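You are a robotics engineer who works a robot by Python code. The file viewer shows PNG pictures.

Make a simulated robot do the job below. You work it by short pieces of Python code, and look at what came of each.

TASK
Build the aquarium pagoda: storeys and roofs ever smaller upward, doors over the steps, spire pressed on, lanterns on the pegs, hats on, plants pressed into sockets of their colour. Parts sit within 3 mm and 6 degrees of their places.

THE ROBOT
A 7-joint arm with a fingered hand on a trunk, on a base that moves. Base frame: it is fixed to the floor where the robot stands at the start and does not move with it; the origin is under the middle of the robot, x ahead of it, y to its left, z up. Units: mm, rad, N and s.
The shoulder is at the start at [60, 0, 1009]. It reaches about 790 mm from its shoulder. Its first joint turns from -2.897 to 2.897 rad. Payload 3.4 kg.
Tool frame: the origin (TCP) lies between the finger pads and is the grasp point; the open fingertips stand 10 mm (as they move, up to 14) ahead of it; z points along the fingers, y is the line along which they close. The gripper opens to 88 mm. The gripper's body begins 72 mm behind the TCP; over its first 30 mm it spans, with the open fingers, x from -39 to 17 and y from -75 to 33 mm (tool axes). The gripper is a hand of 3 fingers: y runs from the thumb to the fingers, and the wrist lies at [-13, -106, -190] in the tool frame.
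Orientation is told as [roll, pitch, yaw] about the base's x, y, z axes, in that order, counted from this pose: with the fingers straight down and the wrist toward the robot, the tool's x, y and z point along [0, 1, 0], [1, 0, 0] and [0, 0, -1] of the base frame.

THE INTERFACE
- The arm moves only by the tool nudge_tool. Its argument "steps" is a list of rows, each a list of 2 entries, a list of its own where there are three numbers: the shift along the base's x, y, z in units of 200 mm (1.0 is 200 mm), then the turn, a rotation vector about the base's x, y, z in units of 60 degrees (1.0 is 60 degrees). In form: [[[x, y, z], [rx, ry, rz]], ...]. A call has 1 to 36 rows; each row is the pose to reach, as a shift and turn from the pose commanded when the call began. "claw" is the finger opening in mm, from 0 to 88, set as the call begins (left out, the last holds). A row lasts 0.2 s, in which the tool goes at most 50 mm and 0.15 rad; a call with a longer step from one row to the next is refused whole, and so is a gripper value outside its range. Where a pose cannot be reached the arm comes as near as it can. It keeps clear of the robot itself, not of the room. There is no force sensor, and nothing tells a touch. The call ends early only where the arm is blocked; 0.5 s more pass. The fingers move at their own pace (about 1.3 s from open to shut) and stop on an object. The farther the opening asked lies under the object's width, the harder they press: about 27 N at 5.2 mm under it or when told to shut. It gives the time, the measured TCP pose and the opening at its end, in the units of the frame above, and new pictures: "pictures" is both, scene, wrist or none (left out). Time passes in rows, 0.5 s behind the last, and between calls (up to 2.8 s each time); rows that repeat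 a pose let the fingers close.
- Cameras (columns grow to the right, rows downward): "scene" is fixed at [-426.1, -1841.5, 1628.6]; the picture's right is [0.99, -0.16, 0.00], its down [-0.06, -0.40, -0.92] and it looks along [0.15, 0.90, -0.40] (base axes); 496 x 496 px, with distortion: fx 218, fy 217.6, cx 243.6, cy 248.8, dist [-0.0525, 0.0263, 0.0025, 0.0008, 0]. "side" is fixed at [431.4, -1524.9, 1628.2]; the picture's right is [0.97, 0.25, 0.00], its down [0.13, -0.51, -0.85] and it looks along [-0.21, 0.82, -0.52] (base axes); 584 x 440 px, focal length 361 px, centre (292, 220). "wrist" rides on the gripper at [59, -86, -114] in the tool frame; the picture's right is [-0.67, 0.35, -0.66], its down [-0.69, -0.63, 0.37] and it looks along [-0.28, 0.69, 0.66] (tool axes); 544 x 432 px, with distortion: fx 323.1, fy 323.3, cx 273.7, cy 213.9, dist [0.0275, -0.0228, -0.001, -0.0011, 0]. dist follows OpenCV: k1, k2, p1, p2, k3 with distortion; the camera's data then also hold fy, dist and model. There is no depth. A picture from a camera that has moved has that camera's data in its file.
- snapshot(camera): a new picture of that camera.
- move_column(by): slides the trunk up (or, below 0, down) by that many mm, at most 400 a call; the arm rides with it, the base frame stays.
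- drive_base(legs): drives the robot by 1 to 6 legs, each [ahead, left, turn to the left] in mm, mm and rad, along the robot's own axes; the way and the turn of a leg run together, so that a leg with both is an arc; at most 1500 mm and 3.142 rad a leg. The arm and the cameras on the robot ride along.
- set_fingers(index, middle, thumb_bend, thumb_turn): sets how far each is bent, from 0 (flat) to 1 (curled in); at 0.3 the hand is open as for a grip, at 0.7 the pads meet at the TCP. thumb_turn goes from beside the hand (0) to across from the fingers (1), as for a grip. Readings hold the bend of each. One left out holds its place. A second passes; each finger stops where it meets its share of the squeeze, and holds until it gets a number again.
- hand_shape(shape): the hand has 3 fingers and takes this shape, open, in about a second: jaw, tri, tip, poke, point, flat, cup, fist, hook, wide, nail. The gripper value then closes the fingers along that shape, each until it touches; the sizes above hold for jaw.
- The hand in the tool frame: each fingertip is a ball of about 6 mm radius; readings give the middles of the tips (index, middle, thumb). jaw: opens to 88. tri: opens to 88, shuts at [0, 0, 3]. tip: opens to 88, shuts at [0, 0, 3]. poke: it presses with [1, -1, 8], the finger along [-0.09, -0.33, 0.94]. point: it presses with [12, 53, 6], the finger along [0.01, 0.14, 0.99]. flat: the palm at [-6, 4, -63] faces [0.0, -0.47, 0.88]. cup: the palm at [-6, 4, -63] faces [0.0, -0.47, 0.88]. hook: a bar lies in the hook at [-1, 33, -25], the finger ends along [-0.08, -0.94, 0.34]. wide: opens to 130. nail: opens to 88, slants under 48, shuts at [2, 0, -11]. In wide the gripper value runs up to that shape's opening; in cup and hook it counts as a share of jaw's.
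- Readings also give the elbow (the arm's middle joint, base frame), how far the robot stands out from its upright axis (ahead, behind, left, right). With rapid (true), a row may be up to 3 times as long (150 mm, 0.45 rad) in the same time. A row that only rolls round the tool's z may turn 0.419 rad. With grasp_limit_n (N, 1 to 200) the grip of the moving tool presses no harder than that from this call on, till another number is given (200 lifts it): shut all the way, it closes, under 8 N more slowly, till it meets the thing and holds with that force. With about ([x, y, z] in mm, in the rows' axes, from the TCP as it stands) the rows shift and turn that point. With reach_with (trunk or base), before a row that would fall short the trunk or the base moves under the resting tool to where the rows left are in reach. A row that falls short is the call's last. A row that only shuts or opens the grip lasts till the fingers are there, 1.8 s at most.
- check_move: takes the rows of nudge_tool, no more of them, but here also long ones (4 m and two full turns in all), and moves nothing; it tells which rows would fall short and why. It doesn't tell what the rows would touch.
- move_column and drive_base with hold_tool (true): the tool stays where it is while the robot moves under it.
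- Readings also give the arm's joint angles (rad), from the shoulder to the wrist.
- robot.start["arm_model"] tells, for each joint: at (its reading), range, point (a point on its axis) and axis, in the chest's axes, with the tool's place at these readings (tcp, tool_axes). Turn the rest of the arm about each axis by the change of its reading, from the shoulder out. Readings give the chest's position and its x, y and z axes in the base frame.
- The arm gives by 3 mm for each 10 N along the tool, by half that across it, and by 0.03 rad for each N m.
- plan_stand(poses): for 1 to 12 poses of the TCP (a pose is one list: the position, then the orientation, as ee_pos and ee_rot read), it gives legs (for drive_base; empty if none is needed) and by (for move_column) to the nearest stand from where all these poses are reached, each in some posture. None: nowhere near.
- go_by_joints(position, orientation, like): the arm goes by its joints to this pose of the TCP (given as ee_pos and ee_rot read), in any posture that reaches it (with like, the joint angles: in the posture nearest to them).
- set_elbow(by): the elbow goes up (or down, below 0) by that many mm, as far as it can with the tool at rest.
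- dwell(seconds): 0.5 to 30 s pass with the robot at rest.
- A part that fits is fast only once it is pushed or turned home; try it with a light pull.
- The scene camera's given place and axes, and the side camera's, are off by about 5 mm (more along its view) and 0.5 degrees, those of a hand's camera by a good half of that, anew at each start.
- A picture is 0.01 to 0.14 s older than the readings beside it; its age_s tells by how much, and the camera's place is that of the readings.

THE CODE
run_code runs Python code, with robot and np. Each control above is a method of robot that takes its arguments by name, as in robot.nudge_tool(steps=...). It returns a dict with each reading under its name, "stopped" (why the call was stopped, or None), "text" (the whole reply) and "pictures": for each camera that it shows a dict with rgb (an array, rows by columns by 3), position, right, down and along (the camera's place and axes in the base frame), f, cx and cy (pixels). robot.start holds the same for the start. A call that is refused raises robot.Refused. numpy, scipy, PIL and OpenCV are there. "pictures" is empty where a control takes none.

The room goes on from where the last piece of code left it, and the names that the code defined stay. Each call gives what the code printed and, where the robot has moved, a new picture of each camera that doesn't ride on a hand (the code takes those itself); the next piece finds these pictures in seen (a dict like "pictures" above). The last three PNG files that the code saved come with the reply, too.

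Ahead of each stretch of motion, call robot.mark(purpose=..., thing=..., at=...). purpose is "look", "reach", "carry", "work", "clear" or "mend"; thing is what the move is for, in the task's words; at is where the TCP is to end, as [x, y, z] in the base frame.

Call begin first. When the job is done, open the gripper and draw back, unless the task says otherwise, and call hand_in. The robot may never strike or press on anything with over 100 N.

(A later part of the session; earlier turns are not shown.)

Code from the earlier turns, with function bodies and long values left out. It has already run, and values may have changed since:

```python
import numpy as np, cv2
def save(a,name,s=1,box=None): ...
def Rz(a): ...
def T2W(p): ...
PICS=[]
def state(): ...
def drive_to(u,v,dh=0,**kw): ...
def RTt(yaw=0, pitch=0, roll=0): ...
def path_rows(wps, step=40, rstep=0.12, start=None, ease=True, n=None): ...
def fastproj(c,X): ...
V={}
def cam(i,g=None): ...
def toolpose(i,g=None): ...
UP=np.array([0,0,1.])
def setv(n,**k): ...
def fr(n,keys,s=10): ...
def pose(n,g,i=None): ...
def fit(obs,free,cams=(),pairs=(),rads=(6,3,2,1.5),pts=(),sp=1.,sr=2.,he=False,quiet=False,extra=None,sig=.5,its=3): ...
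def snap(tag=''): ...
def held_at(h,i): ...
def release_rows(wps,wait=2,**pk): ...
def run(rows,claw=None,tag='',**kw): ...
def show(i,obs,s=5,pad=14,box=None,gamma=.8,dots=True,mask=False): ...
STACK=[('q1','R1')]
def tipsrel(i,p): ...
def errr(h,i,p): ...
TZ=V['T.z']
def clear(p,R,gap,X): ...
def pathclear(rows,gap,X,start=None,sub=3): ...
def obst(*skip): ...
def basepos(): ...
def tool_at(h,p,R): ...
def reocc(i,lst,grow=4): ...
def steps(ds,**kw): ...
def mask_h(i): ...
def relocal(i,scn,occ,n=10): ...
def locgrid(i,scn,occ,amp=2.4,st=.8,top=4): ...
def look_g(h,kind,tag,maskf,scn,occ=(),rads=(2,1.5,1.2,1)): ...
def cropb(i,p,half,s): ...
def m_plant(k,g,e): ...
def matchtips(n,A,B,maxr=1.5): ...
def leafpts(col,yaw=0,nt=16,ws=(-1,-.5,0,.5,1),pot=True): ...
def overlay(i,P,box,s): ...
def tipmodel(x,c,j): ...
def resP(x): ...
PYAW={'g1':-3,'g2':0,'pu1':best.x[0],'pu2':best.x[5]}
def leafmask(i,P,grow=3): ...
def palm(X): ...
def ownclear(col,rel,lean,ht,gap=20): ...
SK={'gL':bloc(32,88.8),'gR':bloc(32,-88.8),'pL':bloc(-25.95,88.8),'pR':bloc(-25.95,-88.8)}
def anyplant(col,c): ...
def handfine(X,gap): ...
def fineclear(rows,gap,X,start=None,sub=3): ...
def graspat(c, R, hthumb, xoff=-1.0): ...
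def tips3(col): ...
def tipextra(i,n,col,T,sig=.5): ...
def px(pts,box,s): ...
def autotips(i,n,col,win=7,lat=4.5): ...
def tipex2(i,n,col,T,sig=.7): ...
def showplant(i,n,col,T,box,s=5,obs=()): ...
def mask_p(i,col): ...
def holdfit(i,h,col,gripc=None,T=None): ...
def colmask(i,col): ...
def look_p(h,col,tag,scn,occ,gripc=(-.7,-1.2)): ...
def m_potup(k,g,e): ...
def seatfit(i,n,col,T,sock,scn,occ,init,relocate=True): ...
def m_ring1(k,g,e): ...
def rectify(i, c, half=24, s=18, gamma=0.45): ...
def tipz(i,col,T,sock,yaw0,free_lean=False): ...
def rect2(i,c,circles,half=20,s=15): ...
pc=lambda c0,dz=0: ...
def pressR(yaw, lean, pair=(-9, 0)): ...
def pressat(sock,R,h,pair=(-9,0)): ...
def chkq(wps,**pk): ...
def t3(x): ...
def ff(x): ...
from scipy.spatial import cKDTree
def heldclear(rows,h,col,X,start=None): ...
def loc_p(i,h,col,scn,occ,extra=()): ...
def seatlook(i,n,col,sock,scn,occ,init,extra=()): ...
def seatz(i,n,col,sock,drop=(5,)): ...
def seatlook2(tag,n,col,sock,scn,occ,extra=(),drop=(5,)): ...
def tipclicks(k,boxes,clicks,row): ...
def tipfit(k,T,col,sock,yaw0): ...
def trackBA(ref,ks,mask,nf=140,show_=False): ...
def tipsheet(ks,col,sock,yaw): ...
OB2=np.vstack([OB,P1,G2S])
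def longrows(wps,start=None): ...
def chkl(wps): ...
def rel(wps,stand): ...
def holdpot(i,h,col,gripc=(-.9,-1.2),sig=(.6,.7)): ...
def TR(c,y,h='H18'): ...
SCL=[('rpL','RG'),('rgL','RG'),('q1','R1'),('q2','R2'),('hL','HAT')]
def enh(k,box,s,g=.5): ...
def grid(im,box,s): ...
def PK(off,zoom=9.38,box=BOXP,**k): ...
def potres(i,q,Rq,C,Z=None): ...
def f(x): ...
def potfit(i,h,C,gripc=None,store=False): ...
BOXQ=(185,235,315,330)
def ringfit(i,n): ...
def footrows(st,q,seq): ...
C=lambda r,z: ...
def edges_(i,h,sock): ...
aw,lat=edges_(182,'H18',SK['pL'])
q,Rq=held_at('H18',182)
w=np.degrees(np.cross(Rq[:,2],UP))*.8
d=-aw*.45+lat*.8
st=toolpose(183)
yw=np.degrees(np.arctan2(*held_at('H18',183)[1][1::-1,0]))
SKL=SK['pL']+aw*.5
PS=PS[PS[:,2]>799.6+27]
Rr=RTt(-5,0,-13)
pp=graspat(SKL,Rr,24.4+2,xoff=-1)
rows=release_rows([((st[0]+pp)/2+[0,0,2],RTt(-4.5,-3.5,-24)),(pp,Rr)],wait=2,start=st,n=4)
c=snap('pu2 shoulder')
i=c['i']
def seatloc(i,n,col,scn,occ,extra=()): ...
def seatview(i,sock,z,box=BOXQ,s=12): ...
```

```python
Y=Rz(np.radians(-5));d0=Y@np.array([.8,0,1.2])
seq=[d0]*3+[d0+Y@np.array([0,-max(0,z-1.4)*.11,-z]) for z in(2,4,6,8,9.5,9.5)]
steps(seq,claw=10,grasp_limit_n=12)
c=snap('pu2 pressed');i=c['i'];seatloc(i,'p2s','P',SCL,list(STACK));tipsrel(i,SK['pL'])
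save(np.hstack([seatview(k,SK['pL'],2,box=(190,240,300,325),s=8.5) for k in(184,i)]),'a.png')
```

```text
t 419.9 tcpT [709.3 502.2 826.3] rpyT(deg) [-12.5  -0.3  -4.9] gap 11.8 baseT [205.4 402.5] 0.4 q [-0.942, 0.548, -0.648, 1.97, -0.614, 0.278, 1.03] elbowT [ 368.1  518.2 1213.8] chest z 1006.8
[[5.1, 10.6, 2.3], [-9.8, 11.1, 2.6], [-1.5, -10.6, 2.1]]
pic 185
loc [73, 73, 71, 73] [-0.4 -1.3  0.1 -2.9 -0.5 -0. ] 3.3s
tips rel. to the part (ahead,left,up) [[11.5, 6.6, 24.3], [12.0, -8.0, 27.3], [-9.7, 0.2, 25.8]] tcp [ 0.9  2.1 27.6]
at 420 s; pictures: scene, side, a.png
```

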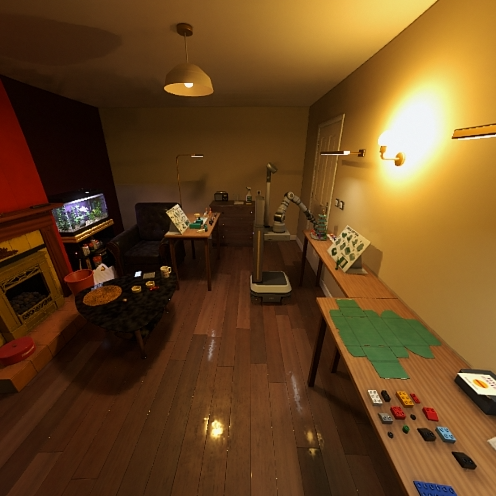

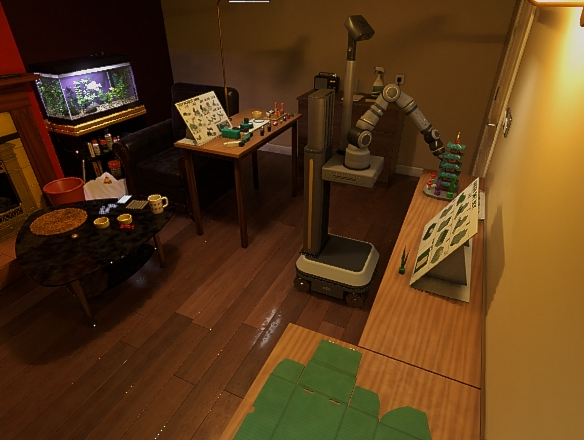

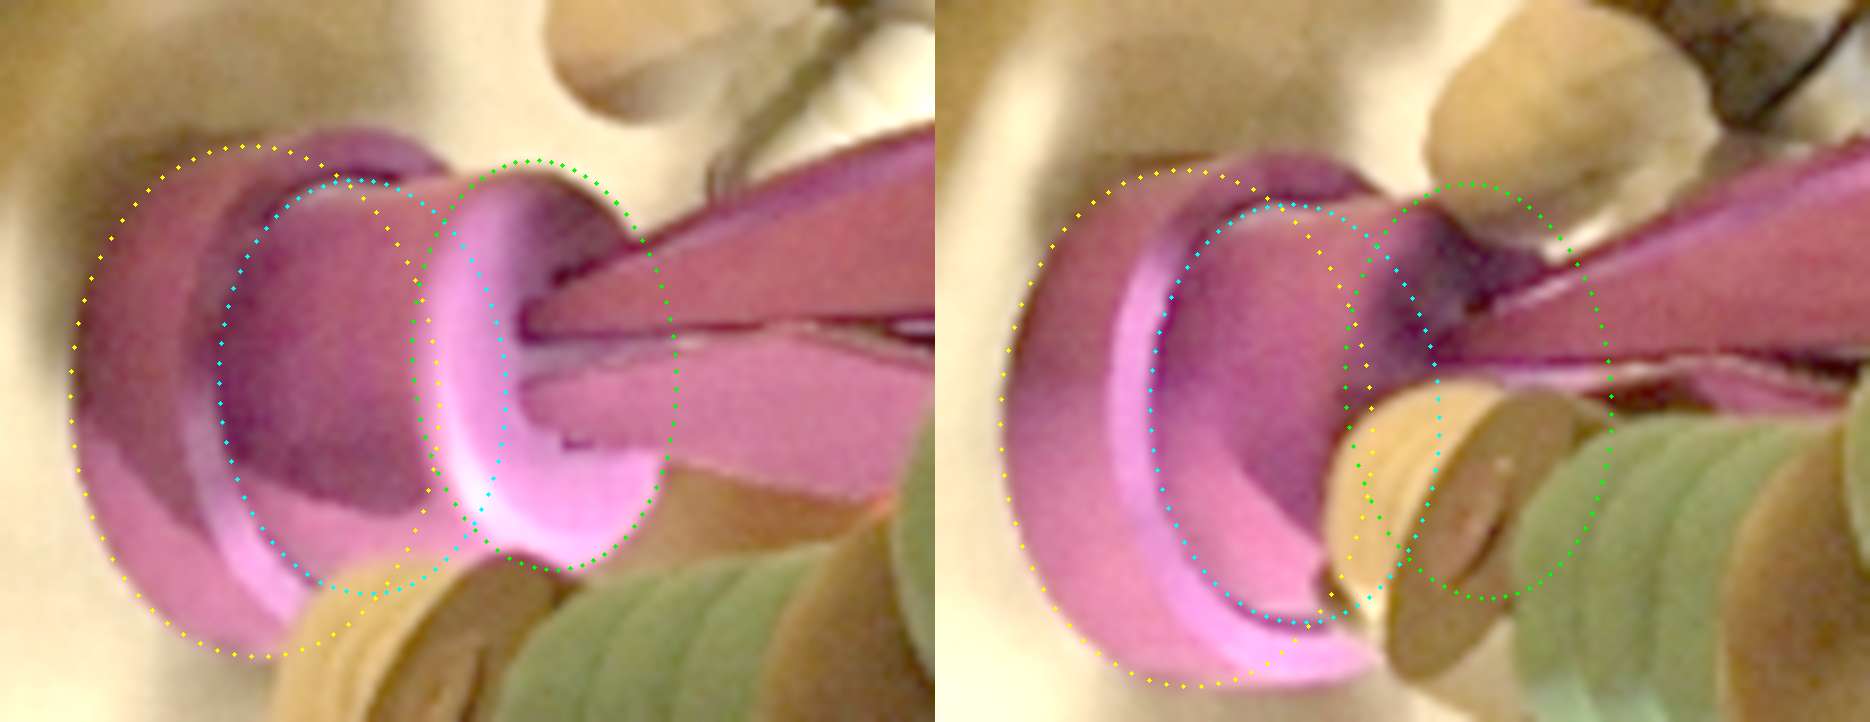

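```python
st=toolpose(184)
up=-(seq[-1]-d0)+[0,0,.3];stt=(st[0]+d0+[0,0,.3],st[1])
PS=SKL+[0,0,.6]+leafpts('P',yw,nt=40,pot=False);PS=PS[PS[:,2]>799.6+27]
Rw=RTt(-5,0,-25);pw=graspat(SKL,Rw,17.8);print((pw-SKL+np.array([[4.9,14,3.2],[-8.9,14,3.1],[0,-16,2.6]])@Rw.T)@Y)
rows=release_rows([((stt[0]+pw)/2+[0,0,2],RTt(-5,0,-22)),(pw,Rw)],wait=1,start=stt,n=3)
if fineclear(rows,27,PS,start=stt)[0]>2.5:
    steps([up*.5,up])
    robot.mark(purpose='work',thing='purple plant',at=T2W(pw).tolist())
    run(rows,claw=27)
    steps([(0,0,0)]*5,claw=14,grasp_limit_n=1)
    c=snap('pu2 wall');i=c['i'];seatloc(i,'p2s','P',SCL,list(STACK));tipsrel(i,SK['pL'])
    save(seatview(i,SK['pL'],.5,box=(190,240,300,325),s=8.5),'a.png')
```

```text
[[ 14.    5.1  15.3]
 [ 14.   -7.3  21.2]
 [-16.    0.9  17.9]]
fine clearance 7t 7t 7t 7p
t 420.9 tcpT [708.4 502.6 828. ] rpyT(deg) [-12.7  -0.1  -4.9] gap 10.3 baseT [205.4 402.4] 0.4 q [-0.946, 0.538, -0.649, 1.974, -0.616, 0.286, 1.025] elbowT [ 367.   515.5 1217.9] chest z 1005.2
[[4.9, 10.1, 2.9], [-8.6, 9.1, 4.4], [-0.1, -10.2, 2.0]]
t 423.3 tcpT [709.3 503.3 818.7] rpyT(deg) [-24.8  -0.3  -5. ] gap 27.6 baseT [205.4 402.5] 0.4 q [-1.054, 0.677, -0.696, 1.885, -0.668, 0.447, 1.072] elbowT [ 367.3  549.  1194.3] chest z 1005.4
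t 424.8 tcpT [709.4 503.1 819.6] rpyT(deg) [-25.   -0.2  -4.9] gap 19.7 baseT [205.4 402.5] 0.4 q [-1.056, 0.677, -0.698, 1.885, -0.668, 0.447, 1.072] elbowT [ 367.3  549.  1194.3] chest z 1005.4
[[4.7, 15.0, 4.0], [-8.9, 16.5, 3.5], [0.4, -18.1, 2.0]]
pic 186
loc [52, 52, 47, 52] [-0.1 -2.5  0.8 -2.3 -0.  -0. ] 3.2s
tips rel. to the part (ahead,left,up) [[15.8, 3.7, 15.1], [17.2, -8.4, 21.4], [-17.3, 0.7, 18.6]] tcp [ 0.7  1.1 20.7]
at 425 s; pictures: scene, side, a.png
```

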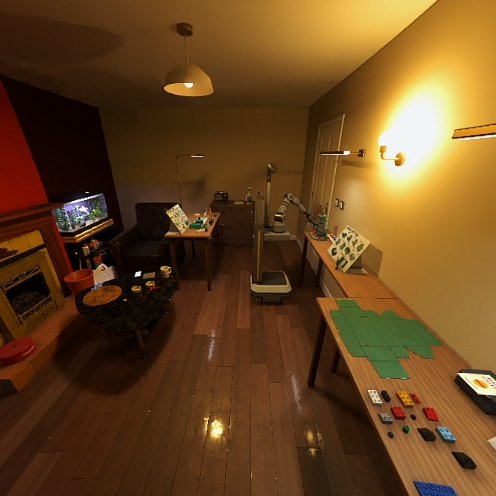

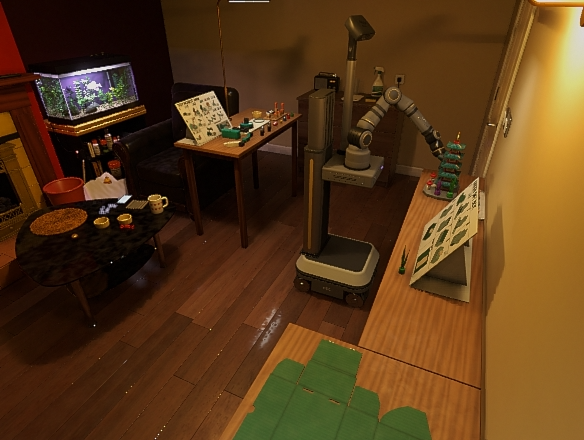

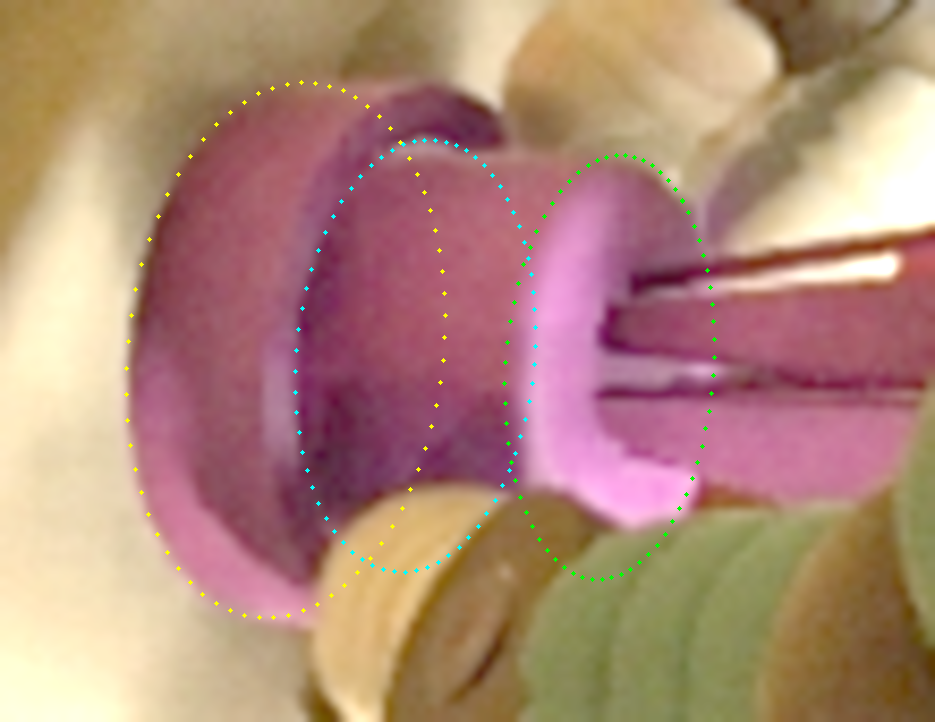

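```python
robot.mark(purpose='work',thing='purple plant',at=T2W(pw+[0,0,3]).tolist())
steps([(0,0,1),(0,0,2),(0,0,3.2)])
c=snap('pu2 pulled');i=c['i'];seatloc(i,'p2s','P',SCL,list(STACK));tipsrel(i,SK['pL'])
save(np.hstack([seatview(k,SK['pL'],.5,box=(190,240,300,325),s=8.5) for k in(186,i)]),'a.png')
```

```text
t 425.8 tcpT [708.6 502.3 822.6] rpyT(deg) [-25.   -0.2  -4.9] gap 20.0 baseT [205.4 402.5] 0.4 q [-1.056, 0.667, -0.698, 1.885, -0.668, 0.454, 1.065] elbowT [ 365.9  546.1 1197.4] chest z 1005.4
[[4.7, 15.0, 4.0], [-8.9, 16.5, 3.5], [0.4, -18.1, 2.0]]
pic 187
loc [63, 64, 61, 50] [ 0.7 -1.6 -0.6 -2.6  1.   1.2] 3.2s
tips rel. to the part (ahead,left,up) [[15.7, 3.5, 18.0], [17.1, -8.6, 24.2], [-17.5, 0.4, 21.5]] tcp [ 0.6  0.9 23.5]
at 426 s; pictures: scene, side, a.png
```

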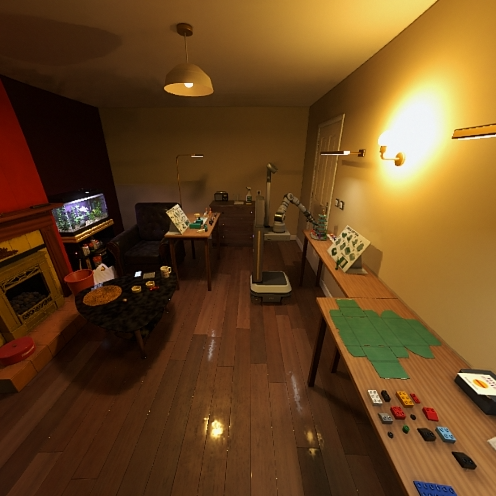

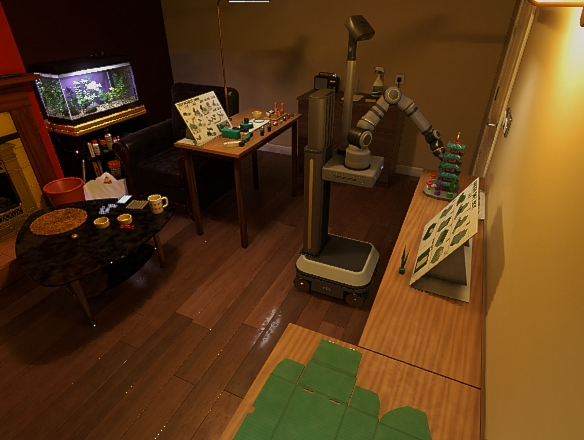

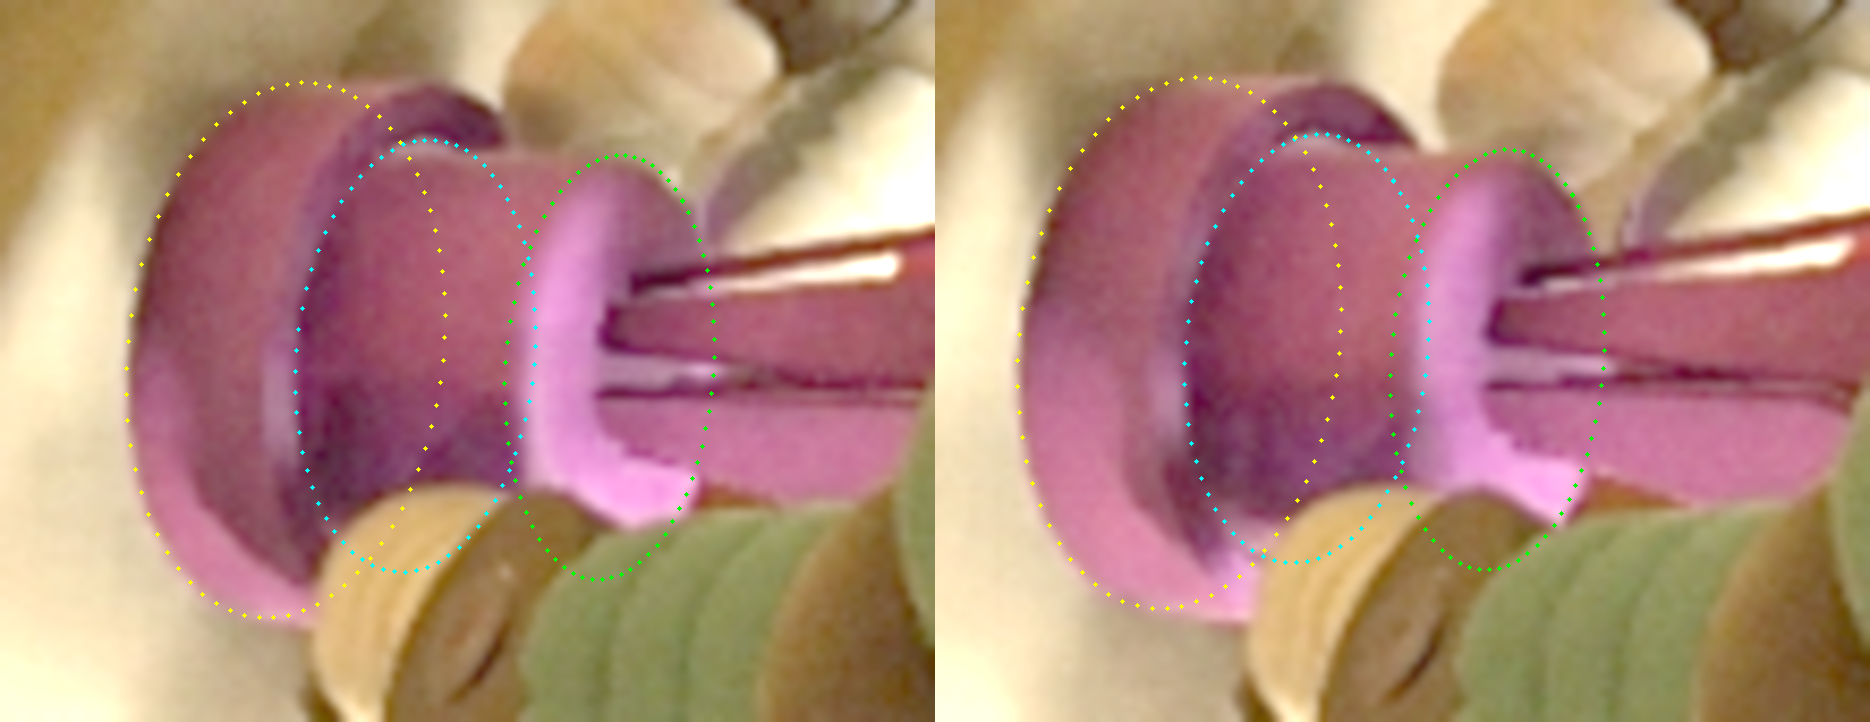

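```python
P2=SK['pL']+[0,0,.6]+leafpts('P',yw,nt=30);OB3=np.vstack([OB2,P2])
cg1=pose('g1',V)[0].copy();print(cg1,PYAW['g1'])
print('own',[(y,[round(float(ownclear('G',PYAW['g1']-y,ln,13.5)[0]),1) for ln in(-32,-36,-40,-44)]) for y in range(-60,61,15)])
print('own at shoulder',[(y,[round(float(ownclear('G',PYAW['g1']-y,ln,26.5)[0]),1) for ln in(-28,-32,-36,-40)]) for y in range(-60,61,15)])
for ln in(-38,-42):
    print('pick',ln,[ '%d:%.0f%s'%(y,*[(c[0],c[1][0]) for c in [clear(graspat(cg1,RTt(y,0,ln),13.5),RTt(y,0,ln),36,obst('g1'))]][0]) for y in range(-30,76,15)])
for ln in(-32,-36,-40,-44,-48):
    print('place',ln,[ '%d:%.0f%s'%(y,*[(c[0],c[1][0]) for c in [clear(graspat(SK['gL'],RTt(y,0,ln),17.5),RTt(y,0,ln),30,OB3)]][0]) for y in range(-45,6,5)])
print('leaves to pagoda',cKDTree(OB3).query(SK['gL']+anyplant('G',np.zeros(3)))[0].min())
```

```text
[ 639.  -338.1  781.6] -3
own [(-60, [0.2, 3.1, 7.8, 8.7]), (-45, [-2.2, 1.1, 5.6, 8.1]), (-30, [-3.8, -0.0, 4.3, 7.7]), (-15, [-3.9, -0.3, 4.2, 7.9]), (0, [-2.9, 0.6, 4.5, 8.5]), (15, [-1.8, 1.4, 5.8, 7.9]), (30, [-0.6, 3.5, 7.7, 7.7]), (45, [0.5, 5.0, 8.1, 8.1]), (60, [0.2, 3.1, 7.8, 8.7])]
own at shoulder [(-60, [-3.8, -0.7, 3.8, 5.2]), (-45, [-2.9, 0.4, 4.2, 5.1]), (-30, [-2.4, 1.2, 5.0, 4.8]), (-15, [-1.6, 2.3, 4.9, 4.8]), (0, [-2.7, 0.6, 4.4, 5.1]), (15, [-3.3, 0.2, 4.0, 5.0]), (30, [-4.3, -0.4, 3.7, 4.7]), (45, [-4.2, -0.4, 3.8, 5.1]), (60, [-3.8, -0.7, 3.8, 5.2])]
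pick -38 ['-30:-4i', '-15:-3i', '0:1i', '15:8i', '30:12m', '45:14m', '60:17m', '75:22m']
pick -42 ['-30:-6i', '-15:-4i', '0:1i', '15:7i', '30:12i', '45:14m', '60:18m', '75:22m']
place -32 ['-45:5m', '-40:7m', '-35:9m', '-30:12m', '-25:14m', '-20:16m', '-15:15t', '-10:13t', '-5:11t', '0:7t', '5:4t']
place -36 ['-45:6m', '-40:8m', '-35:10m', '-30:13m', '-25:15m', '-20:17t', '-15:15t', '-10:13t', '-5:11t', '0:10t', '5:6t']
place -40 ['-45:7m', '-40:9m', '-35:11m', '-30:14m', '-25:16m', '-20:17t', '-15:15t', '-10:13t', '-5:11t', '0:10t', '5:8t']
place -44 ['-45:8m', '-40:10m', '-35:12m', '-30:15m', '-25:17m', '-20:18t', '-15:15t', '-10:13t', '-5:11t', '0:9t', '5:8t']
place -48 ['-45:9m', '-40:11m', '-35:13m', '-30:16m', '-25:18m', '-20:18t', '-15:15t', '-10:13t', '-5:11t', '0:9t', '5:8t']
leaves to pagoda 25.92055265659958
at 426 s; pictures: none, as the robot has not moved
```

```python
p,R=toolpose(187)
wd=[(p-R@[-13,0,30],R),(p-R@[-30,0,78],R)]
rows=release_rows(wd,start=(p,R),step=25);fineclear(rows,32,P2[P2[:,2]>825],start=(p,R));pathclear(rows,32,OB2,start=(p,R))
Rp=RTt(40,0,-40);tgt=graspat(cg1,Rp,13.5);Rq=RTt(-20,0,-40);tq=graspat(SK['gL'],Rq,14.5)
for ST1 in((205,100),(205,0),(205,-100)):
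  for cy in (10,30):
    carry=(np.array([585,ST1[1]+(-170),900.]),RTt(cy,0,-35))
    w=wd+[(np.array([630,540,930.]),RTt(-3,0,-27))]+rel([(np.array([620,ST1[1]-20,930.]),RTt(5,0,-30)),carry,(tgt-Rp@[-30,0,100],Rp),(tgt,Rp),(tgt+[-30,20,50],Rp),(np.array([620,ST1[1]-100,880.]),RTt(10,0,-40)),(np.array([570,ST1[1]+150,900.]),RTt(-15,0,-40))],ST1)+rel([(np.array([700,580,880.]),Rq),(tq+[0,10,25],Rq),(tq,Rq),(tq+[0,0,10],RTt(-20,8,-37))],(205,430))
    print(ST1,cy,chkl(w))
```

```text
fine clearance 9p 9p 8m 8m 14m 25m 38m
clearance 22t 22t 25m 35t 51t 68t 81m
(205, 100) 10 every row is in reach
(205, 100) 30 would fall short: row 5 (row 5: joint 4 at its end (1 is at the shoulder); short by 78.0 mm and 0.209 rad; another posture of the 
(205, 0) 10 every row is in reach
(205, 0) 30 would fall short: row 5 (row 5: joint 4 at its end (1 is at the shoulder); short by 78.0 mm and 0.209 rad; another posture of the 
(205, -100) 10 would fall short: row 6, 9 (row 6: joint 4 at its end (1 is at the shoulder); short by 46.0 mm and 0.541 rad; another posture of t
(205, -100) 30 would fall short: row 5, 6, 7, 9 (row 5: joint 4 at its end (1 is at the shoulder); short by 78.0 mm and 0.209 rad; another postur
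at 426 s; pictures: scene, side
```

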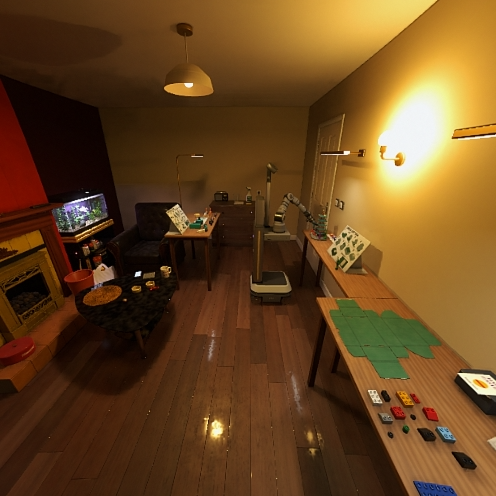

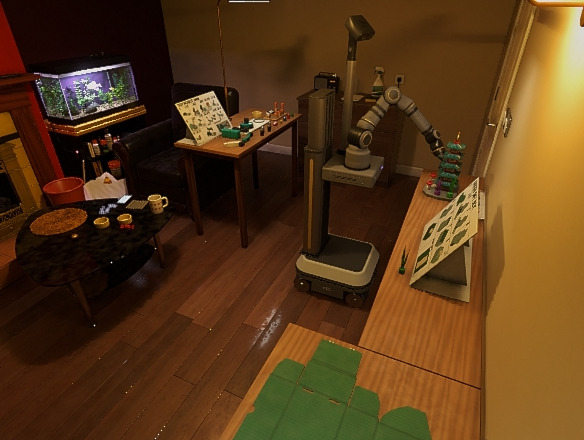

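```python
robot.mark(purpose='clear',thing='purple plant',at=T2W(wd[1][0]).tolist())
run(rows,claw=32,grasp_limit_n=10)
c=snap('pu2 left');i=c['i'];setv('p2s',z=SK['pL'][2]+.6);seatloc(i,'p2s','P',SCL,list(STACK))
save(showplant(i,'p2s','P',{},(60,100,400,432),s=3,obs=SCL),'a.png')
```

```text
t 428.1 tcpT [715.3 563.4 878.8] rpyT(deg) [-24.9  -0.2  -5. ] gap 30.7 baseT [205.4 402.5] 0.4 q [-1.063, 0.606, -0.607, 1.689, -0.585, 0.714, 0.949] elbowT [ 354.7  540.6 1203.9] chest z 1005.4
pic 188
loc [83, 83, 83, 83] [-0.2 -1.   0.3 -1.1  1.7 -0.4] 3.1s
box (60, 100, 400, 432) s 3
at 428 s; pictures: scene, side, a.png
```

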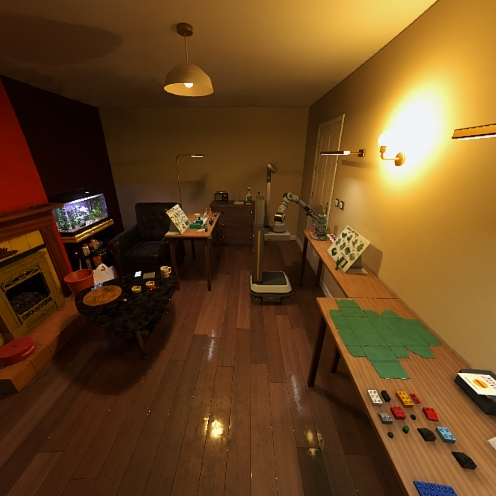

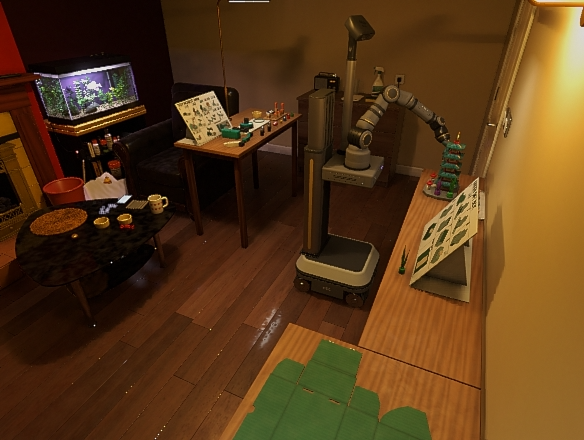

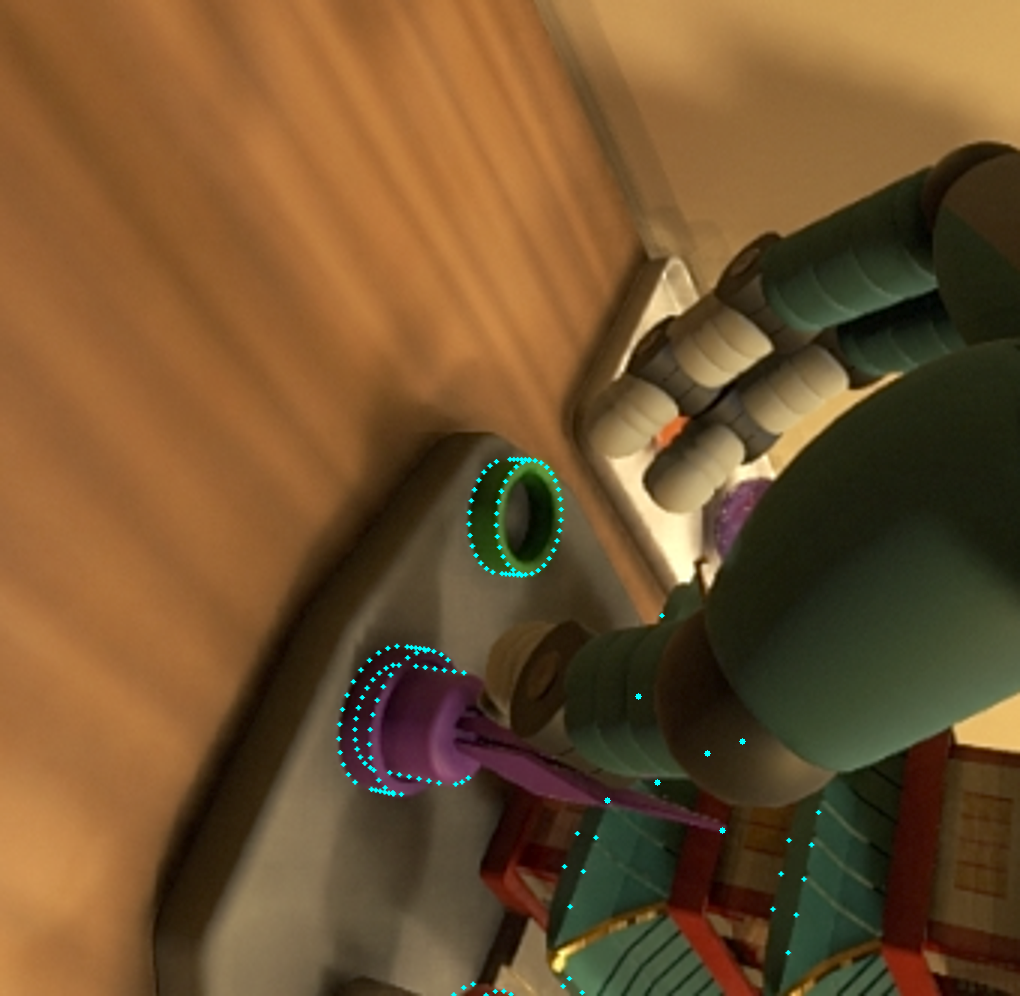

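```python
ST1=(205,50)
Rp=RTt(40,0,-40);tgt=graspat(cg1,Rp,13.5)
w0=[(np.array([650,560,915.]),RTt(-5,0,-27)),(np.array([580,530,930.]),RTt(-6,0,-29))]
rows=path_rows(w0);X=np.vstack([OB3,obst('g1')]);pathclear(rows,36,X)
dv=np.r_[np.array(ST1)-basepos()[:2],0];pe,Re=w0[-1]
dc=[clear(pe+dv*t,Re,36,X) for t in np.linspace(0,1,25)];print('drive',min(dc))
w1=[(np.array([622,10,915.]),RTt(2,0,-32)),(np.array([615,-150,895.]),RTt(18,0,-37)),(tgt-Rp@[-26,0,95],RTt(37,0,-40)),(tgt-Rp@[-8,0,37],Rp)]
print([a.round() for a,b in w1])
G1=cg1+leafpts('G',PYAW['g1'],nt=40)
r1=path_rows(w1,start=(pe+dv,Re));pathclear(r1,36,X,start=(pe+dv,Re));fineclear(r1,36,G1,start=(pe+dv,Re))
t=chkq(w0+rel(w1+[(tgt,Rp)],ST1));print(t)
```

```text
clearance 38m 38m 53m 78m 82m
drive (np.float64(48.09052228271749), 'idx')
[array([622.,  10., 915.]), array([ 615., -150.,  895.]), array([ 585., -274.,  853.]), array([ 618., -313.,  820.])]
clearance 149i 143m 113m 91m 78i 75i 76i 76i 77i 79i 82i 86m 83m 56m 41m
fine clearance 445p 418p 391p 361m 324m 287m 251m 213t 175t 139t 109t 83m 56m 25m 17m
every row is in reach
at 428 s; pictures: scene, side
```

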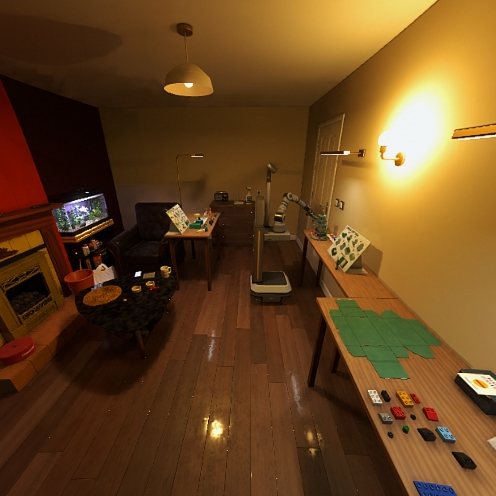

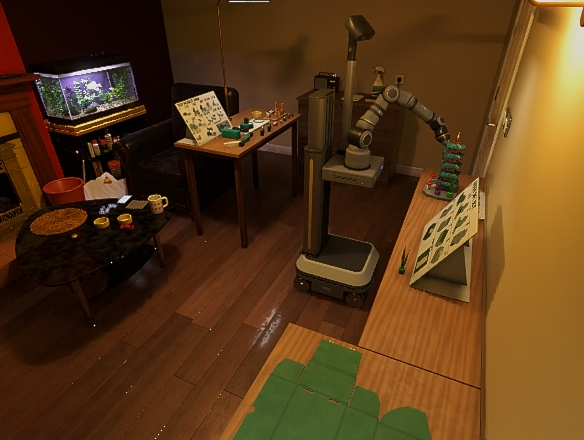

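```python
robot.mark(purpose='reach',thing='green plant',at=T2W(tgt).tolist())
run(rows,claw=36)
c=snap('pagoda from left');ia=c['i'];save(c['rgb'],'b.png',s=2)
r=drive_to(*ST1);state();print(r['stopped'])
r1=path_rows(w1);a=pathclear(r1,36,X);b=fineclear(r1,36,G1);t=chkq(w1+[(tgt,Rp)]);print(t)
if t.startswith('every') and a[0]>25 and b[0]>12:
    run(r1)
    c=snap('g1 pre');i=c['i']
    overlay(i,cg1+leafpts('G',PYAW['g1'],nt=10,ws=(0,)),(140,180,400,400),4).save('a.png')
```

```text
t 429.7 tcpT [579.  531.9 931.1] rpyT(deg) [-28.9   0.1  -6. ] gap 34.6 baseT [205.4 402.5] 0.4 q [-1.443, 0.063, -0.684, 2.171, -0.911, 1.035, 1.239] elbowT [ 283.5  440.4 1263.7] chest z 1005.4
pic 189
t 432.0 tcpT [579.8 174.2 931. ] rpyT(deg) [-29.    0.1  -6.6] gap 34.6 baseT [200.1  44.3] 0.1 q [-1.442, 0.065, -0.684, 2.169, -0.909, 1.033, 1.236] elbowT [ 286.8   86.  1262.6] chest z 1006.1
None
clearance 152i 141m 112m 91m 78i 75i 76i 76i 77i 79i 82i 86m 83m 56m 41m
fine clearance 441p 415p 389p 358m 322m 285m 249m 212t 174t 138t 108t 83m 56m 25m 17m
every row is in reach
t 435.7 tcpT [ 618.1 -314.3  820.1] rpyT(deg) [-39.5   0.2  39.8] gap 34.6 baseT [200.2  44.6] 0.1 q [-1.375, -0.885, -2.231, 1.85, -2.548, -0.309, 0.447] elbowT [ 245.4 -169.7 1153.5] chest z 1005.5
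pic 190
at 436 s; pictures: scene, side, b.png, a.png
```

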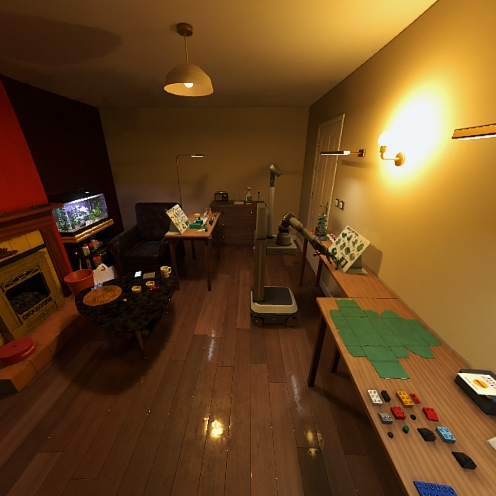

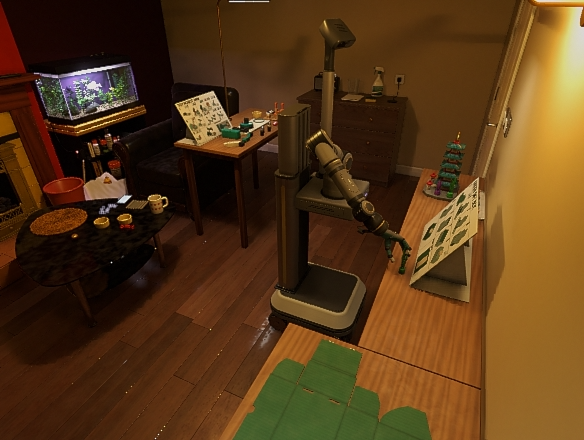

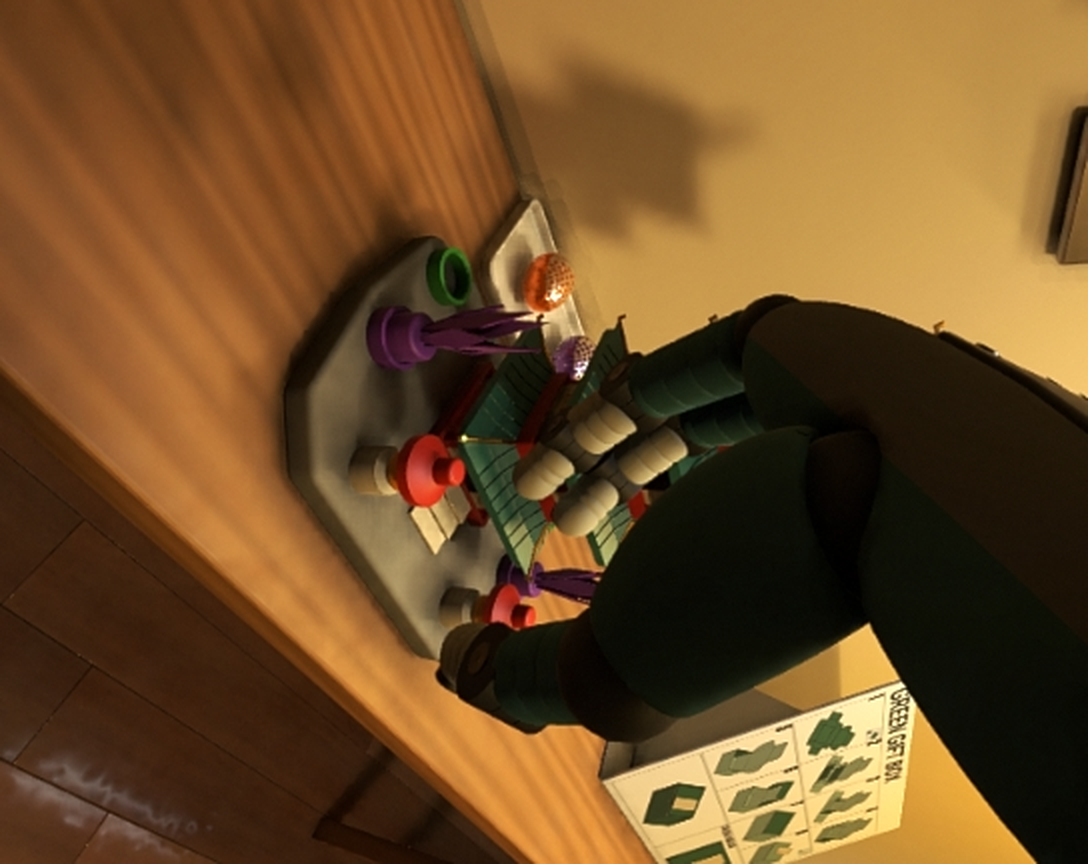

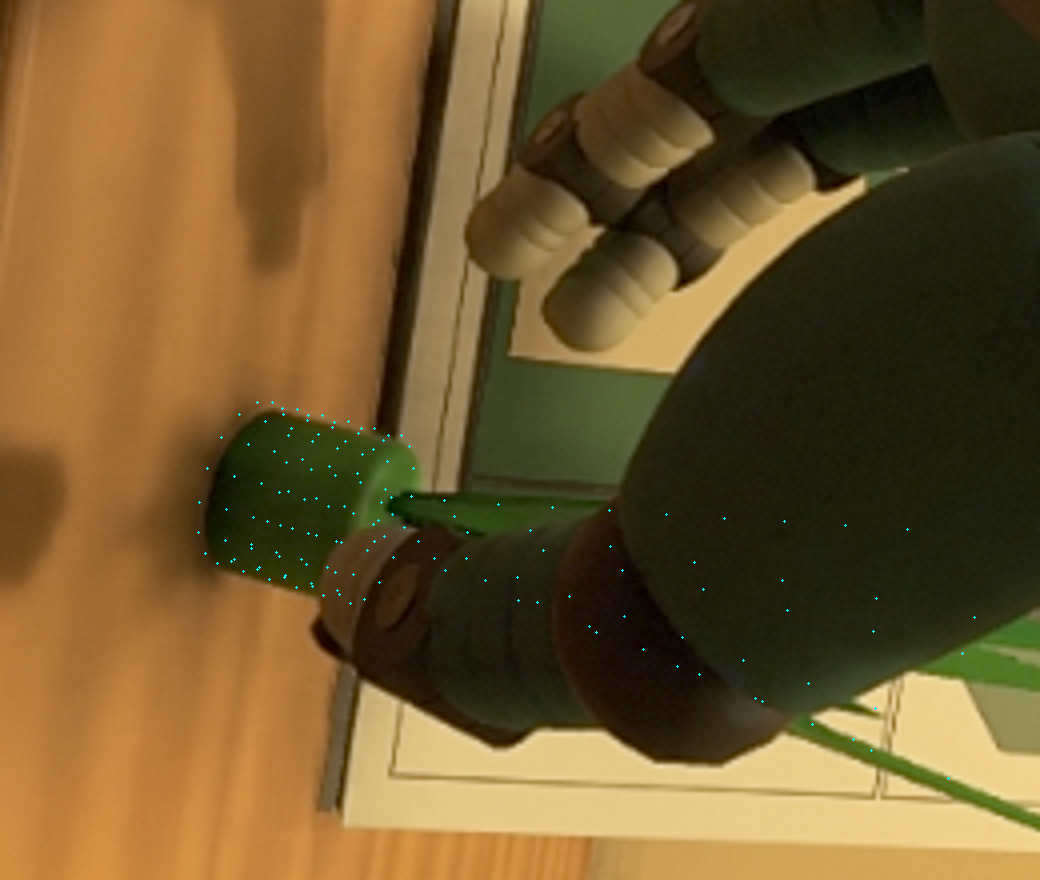

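```python
i=190;mask_p(i,'G');PICS[i]['occ']={}
setv('g1',x=cg1[0],y=cg1[1],z=TZ,rx=0,ry=0,yaw=PYAW['g1'])
leafmask(i,cg1+leafpts('G',PYAW['g1'],nt=60,ws=np.linspace(-1,1,7),pot=False),2)
fit([(i,'g1','PL')],{**fr('g1','x y',2),**fr('g1','z',.7)},rads=(3.5,2,1.2))
print(pose('g1',V)[0]);save(showplant(i,'g1','G',{},(180,250,544,432),s=5),'a.png')
```

```text
g1.x=639.70(0.6) g1.y=-339.20(0.2) g1.z=782.00(0.4)
190:g1:29/0.18
[ 639.7 -339.2  782. ]
box (180, 250, 544, 432) s 5
at 436 s; pictures: a.png
```

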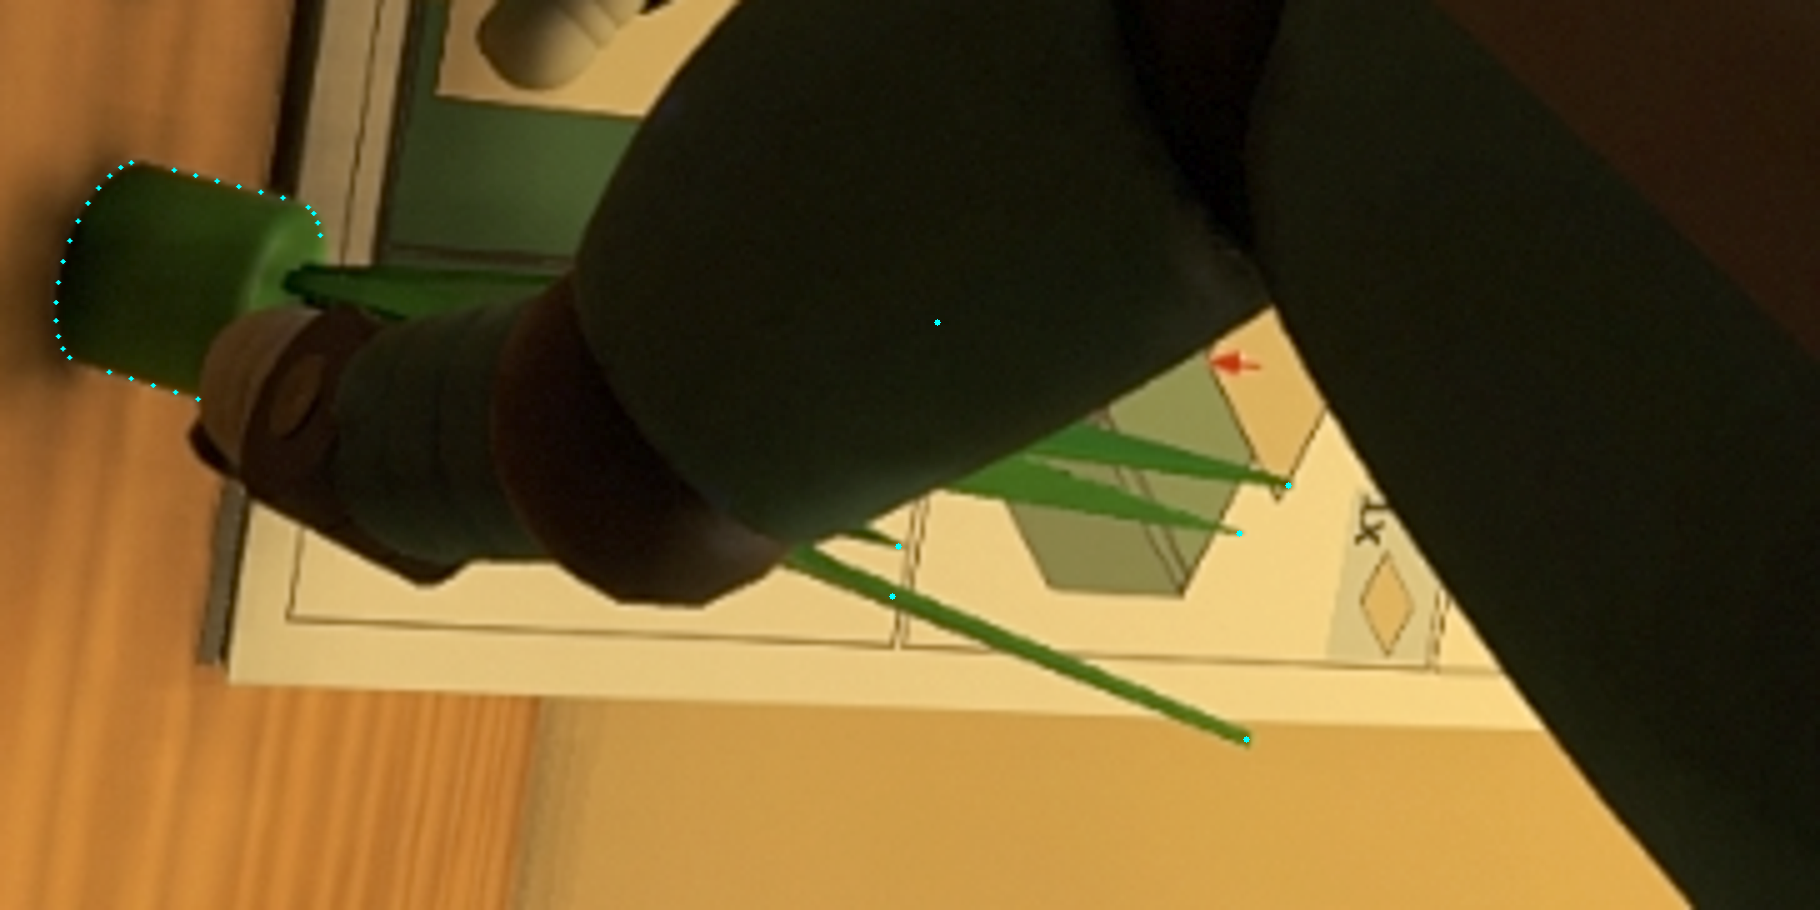

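```python
cg1=pose('g1',V)[0].copy();st=toolpose(190);Rp=st[1];tgt=graspat(cg1,Rp,14)
print((tgt-cg1+np.array([[4.9,14,3.2],[-8.9,14,3.1],[0,-16,2.6]])@Rp.T)@Rz(np.radians(40)))
w=[(tgt-Rp@[-3,0,13],Rp),(tgt,Rp)];rows=path_rows(w,start=st,step=13);pathclear(rows,33,obst('g1'),start=st);fineclear(rows,33,cg1+leafpts('G',PYAW['g1'],nt=40,pot=False),start=st)
t=chkq(w+[(tgt+[0,0,30],Rp)],start=st,step=13);print(t)
if t.startswith('every'):
    robot.mark(purpose='reach',thing='green plant',at=T2W(tgt).tolist())
    run(rows,claw=32)
    c=snap('g1 at');i=c['i'];mask_p(i,'G');PICS[i]['occ']={}
    setv('g1b',x=cg1[0],y=cg1[1],z=cg1[2],rx=0,ry=0,yaw=PYAW['g1'])
    leafmask(i,cg1+leafpts('G',PYAW['g1'],nt=60,ws=np.linspace(-1,1,7),pot=False),2)
    fit([(i,'g1b','PL')],{**fr('g1b','x y',1),**fr('g1b','z',.7)},rads=(2.5,1.5,1.2))
    tipsrel(i,pose('g1b',V)[0])
    save(showplant(i,'g1b','G',{},(180,220,544,432),s=5),'a.png')
```

```text
[[ 14.    4.2  10.4]
 [ 14.   -6.4  19.3]
 [-16.    0.9  14.1]]
clearance 37m 27m 18m 14m
fine clearance 14m 12m 11m 11p
every row is in reach
t 436.8 tcpT [ 636.1 -336.8  796.2] rpyT(deg) [-39.5   0.1  39.8] gap 32.5 baseT [200.2  44.6] 0.1 q [-1.491, -0.984, -2.318, 1.689, -2.573, -0.34, 0.452] elbowT [ 266.2 -185.4 1128.4] chest z 1005.5
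pic 191
g1b.x=639.53(0.6) g1b.y=-338.57(0.2) g1b.z=781.53(0.3)
191:g1b:14/0.10
tips rel. to the part (ahead,left,up) [[20.4, 4.0, 8.1], [20.0, -5.8, 17.9], [-24.7, 1.9, 13.0]] tcp [-1.3  2.8 14.9]
box (180, 220, 544, 432) s 5
at 437 s; pictures: scene, side, a.png
```

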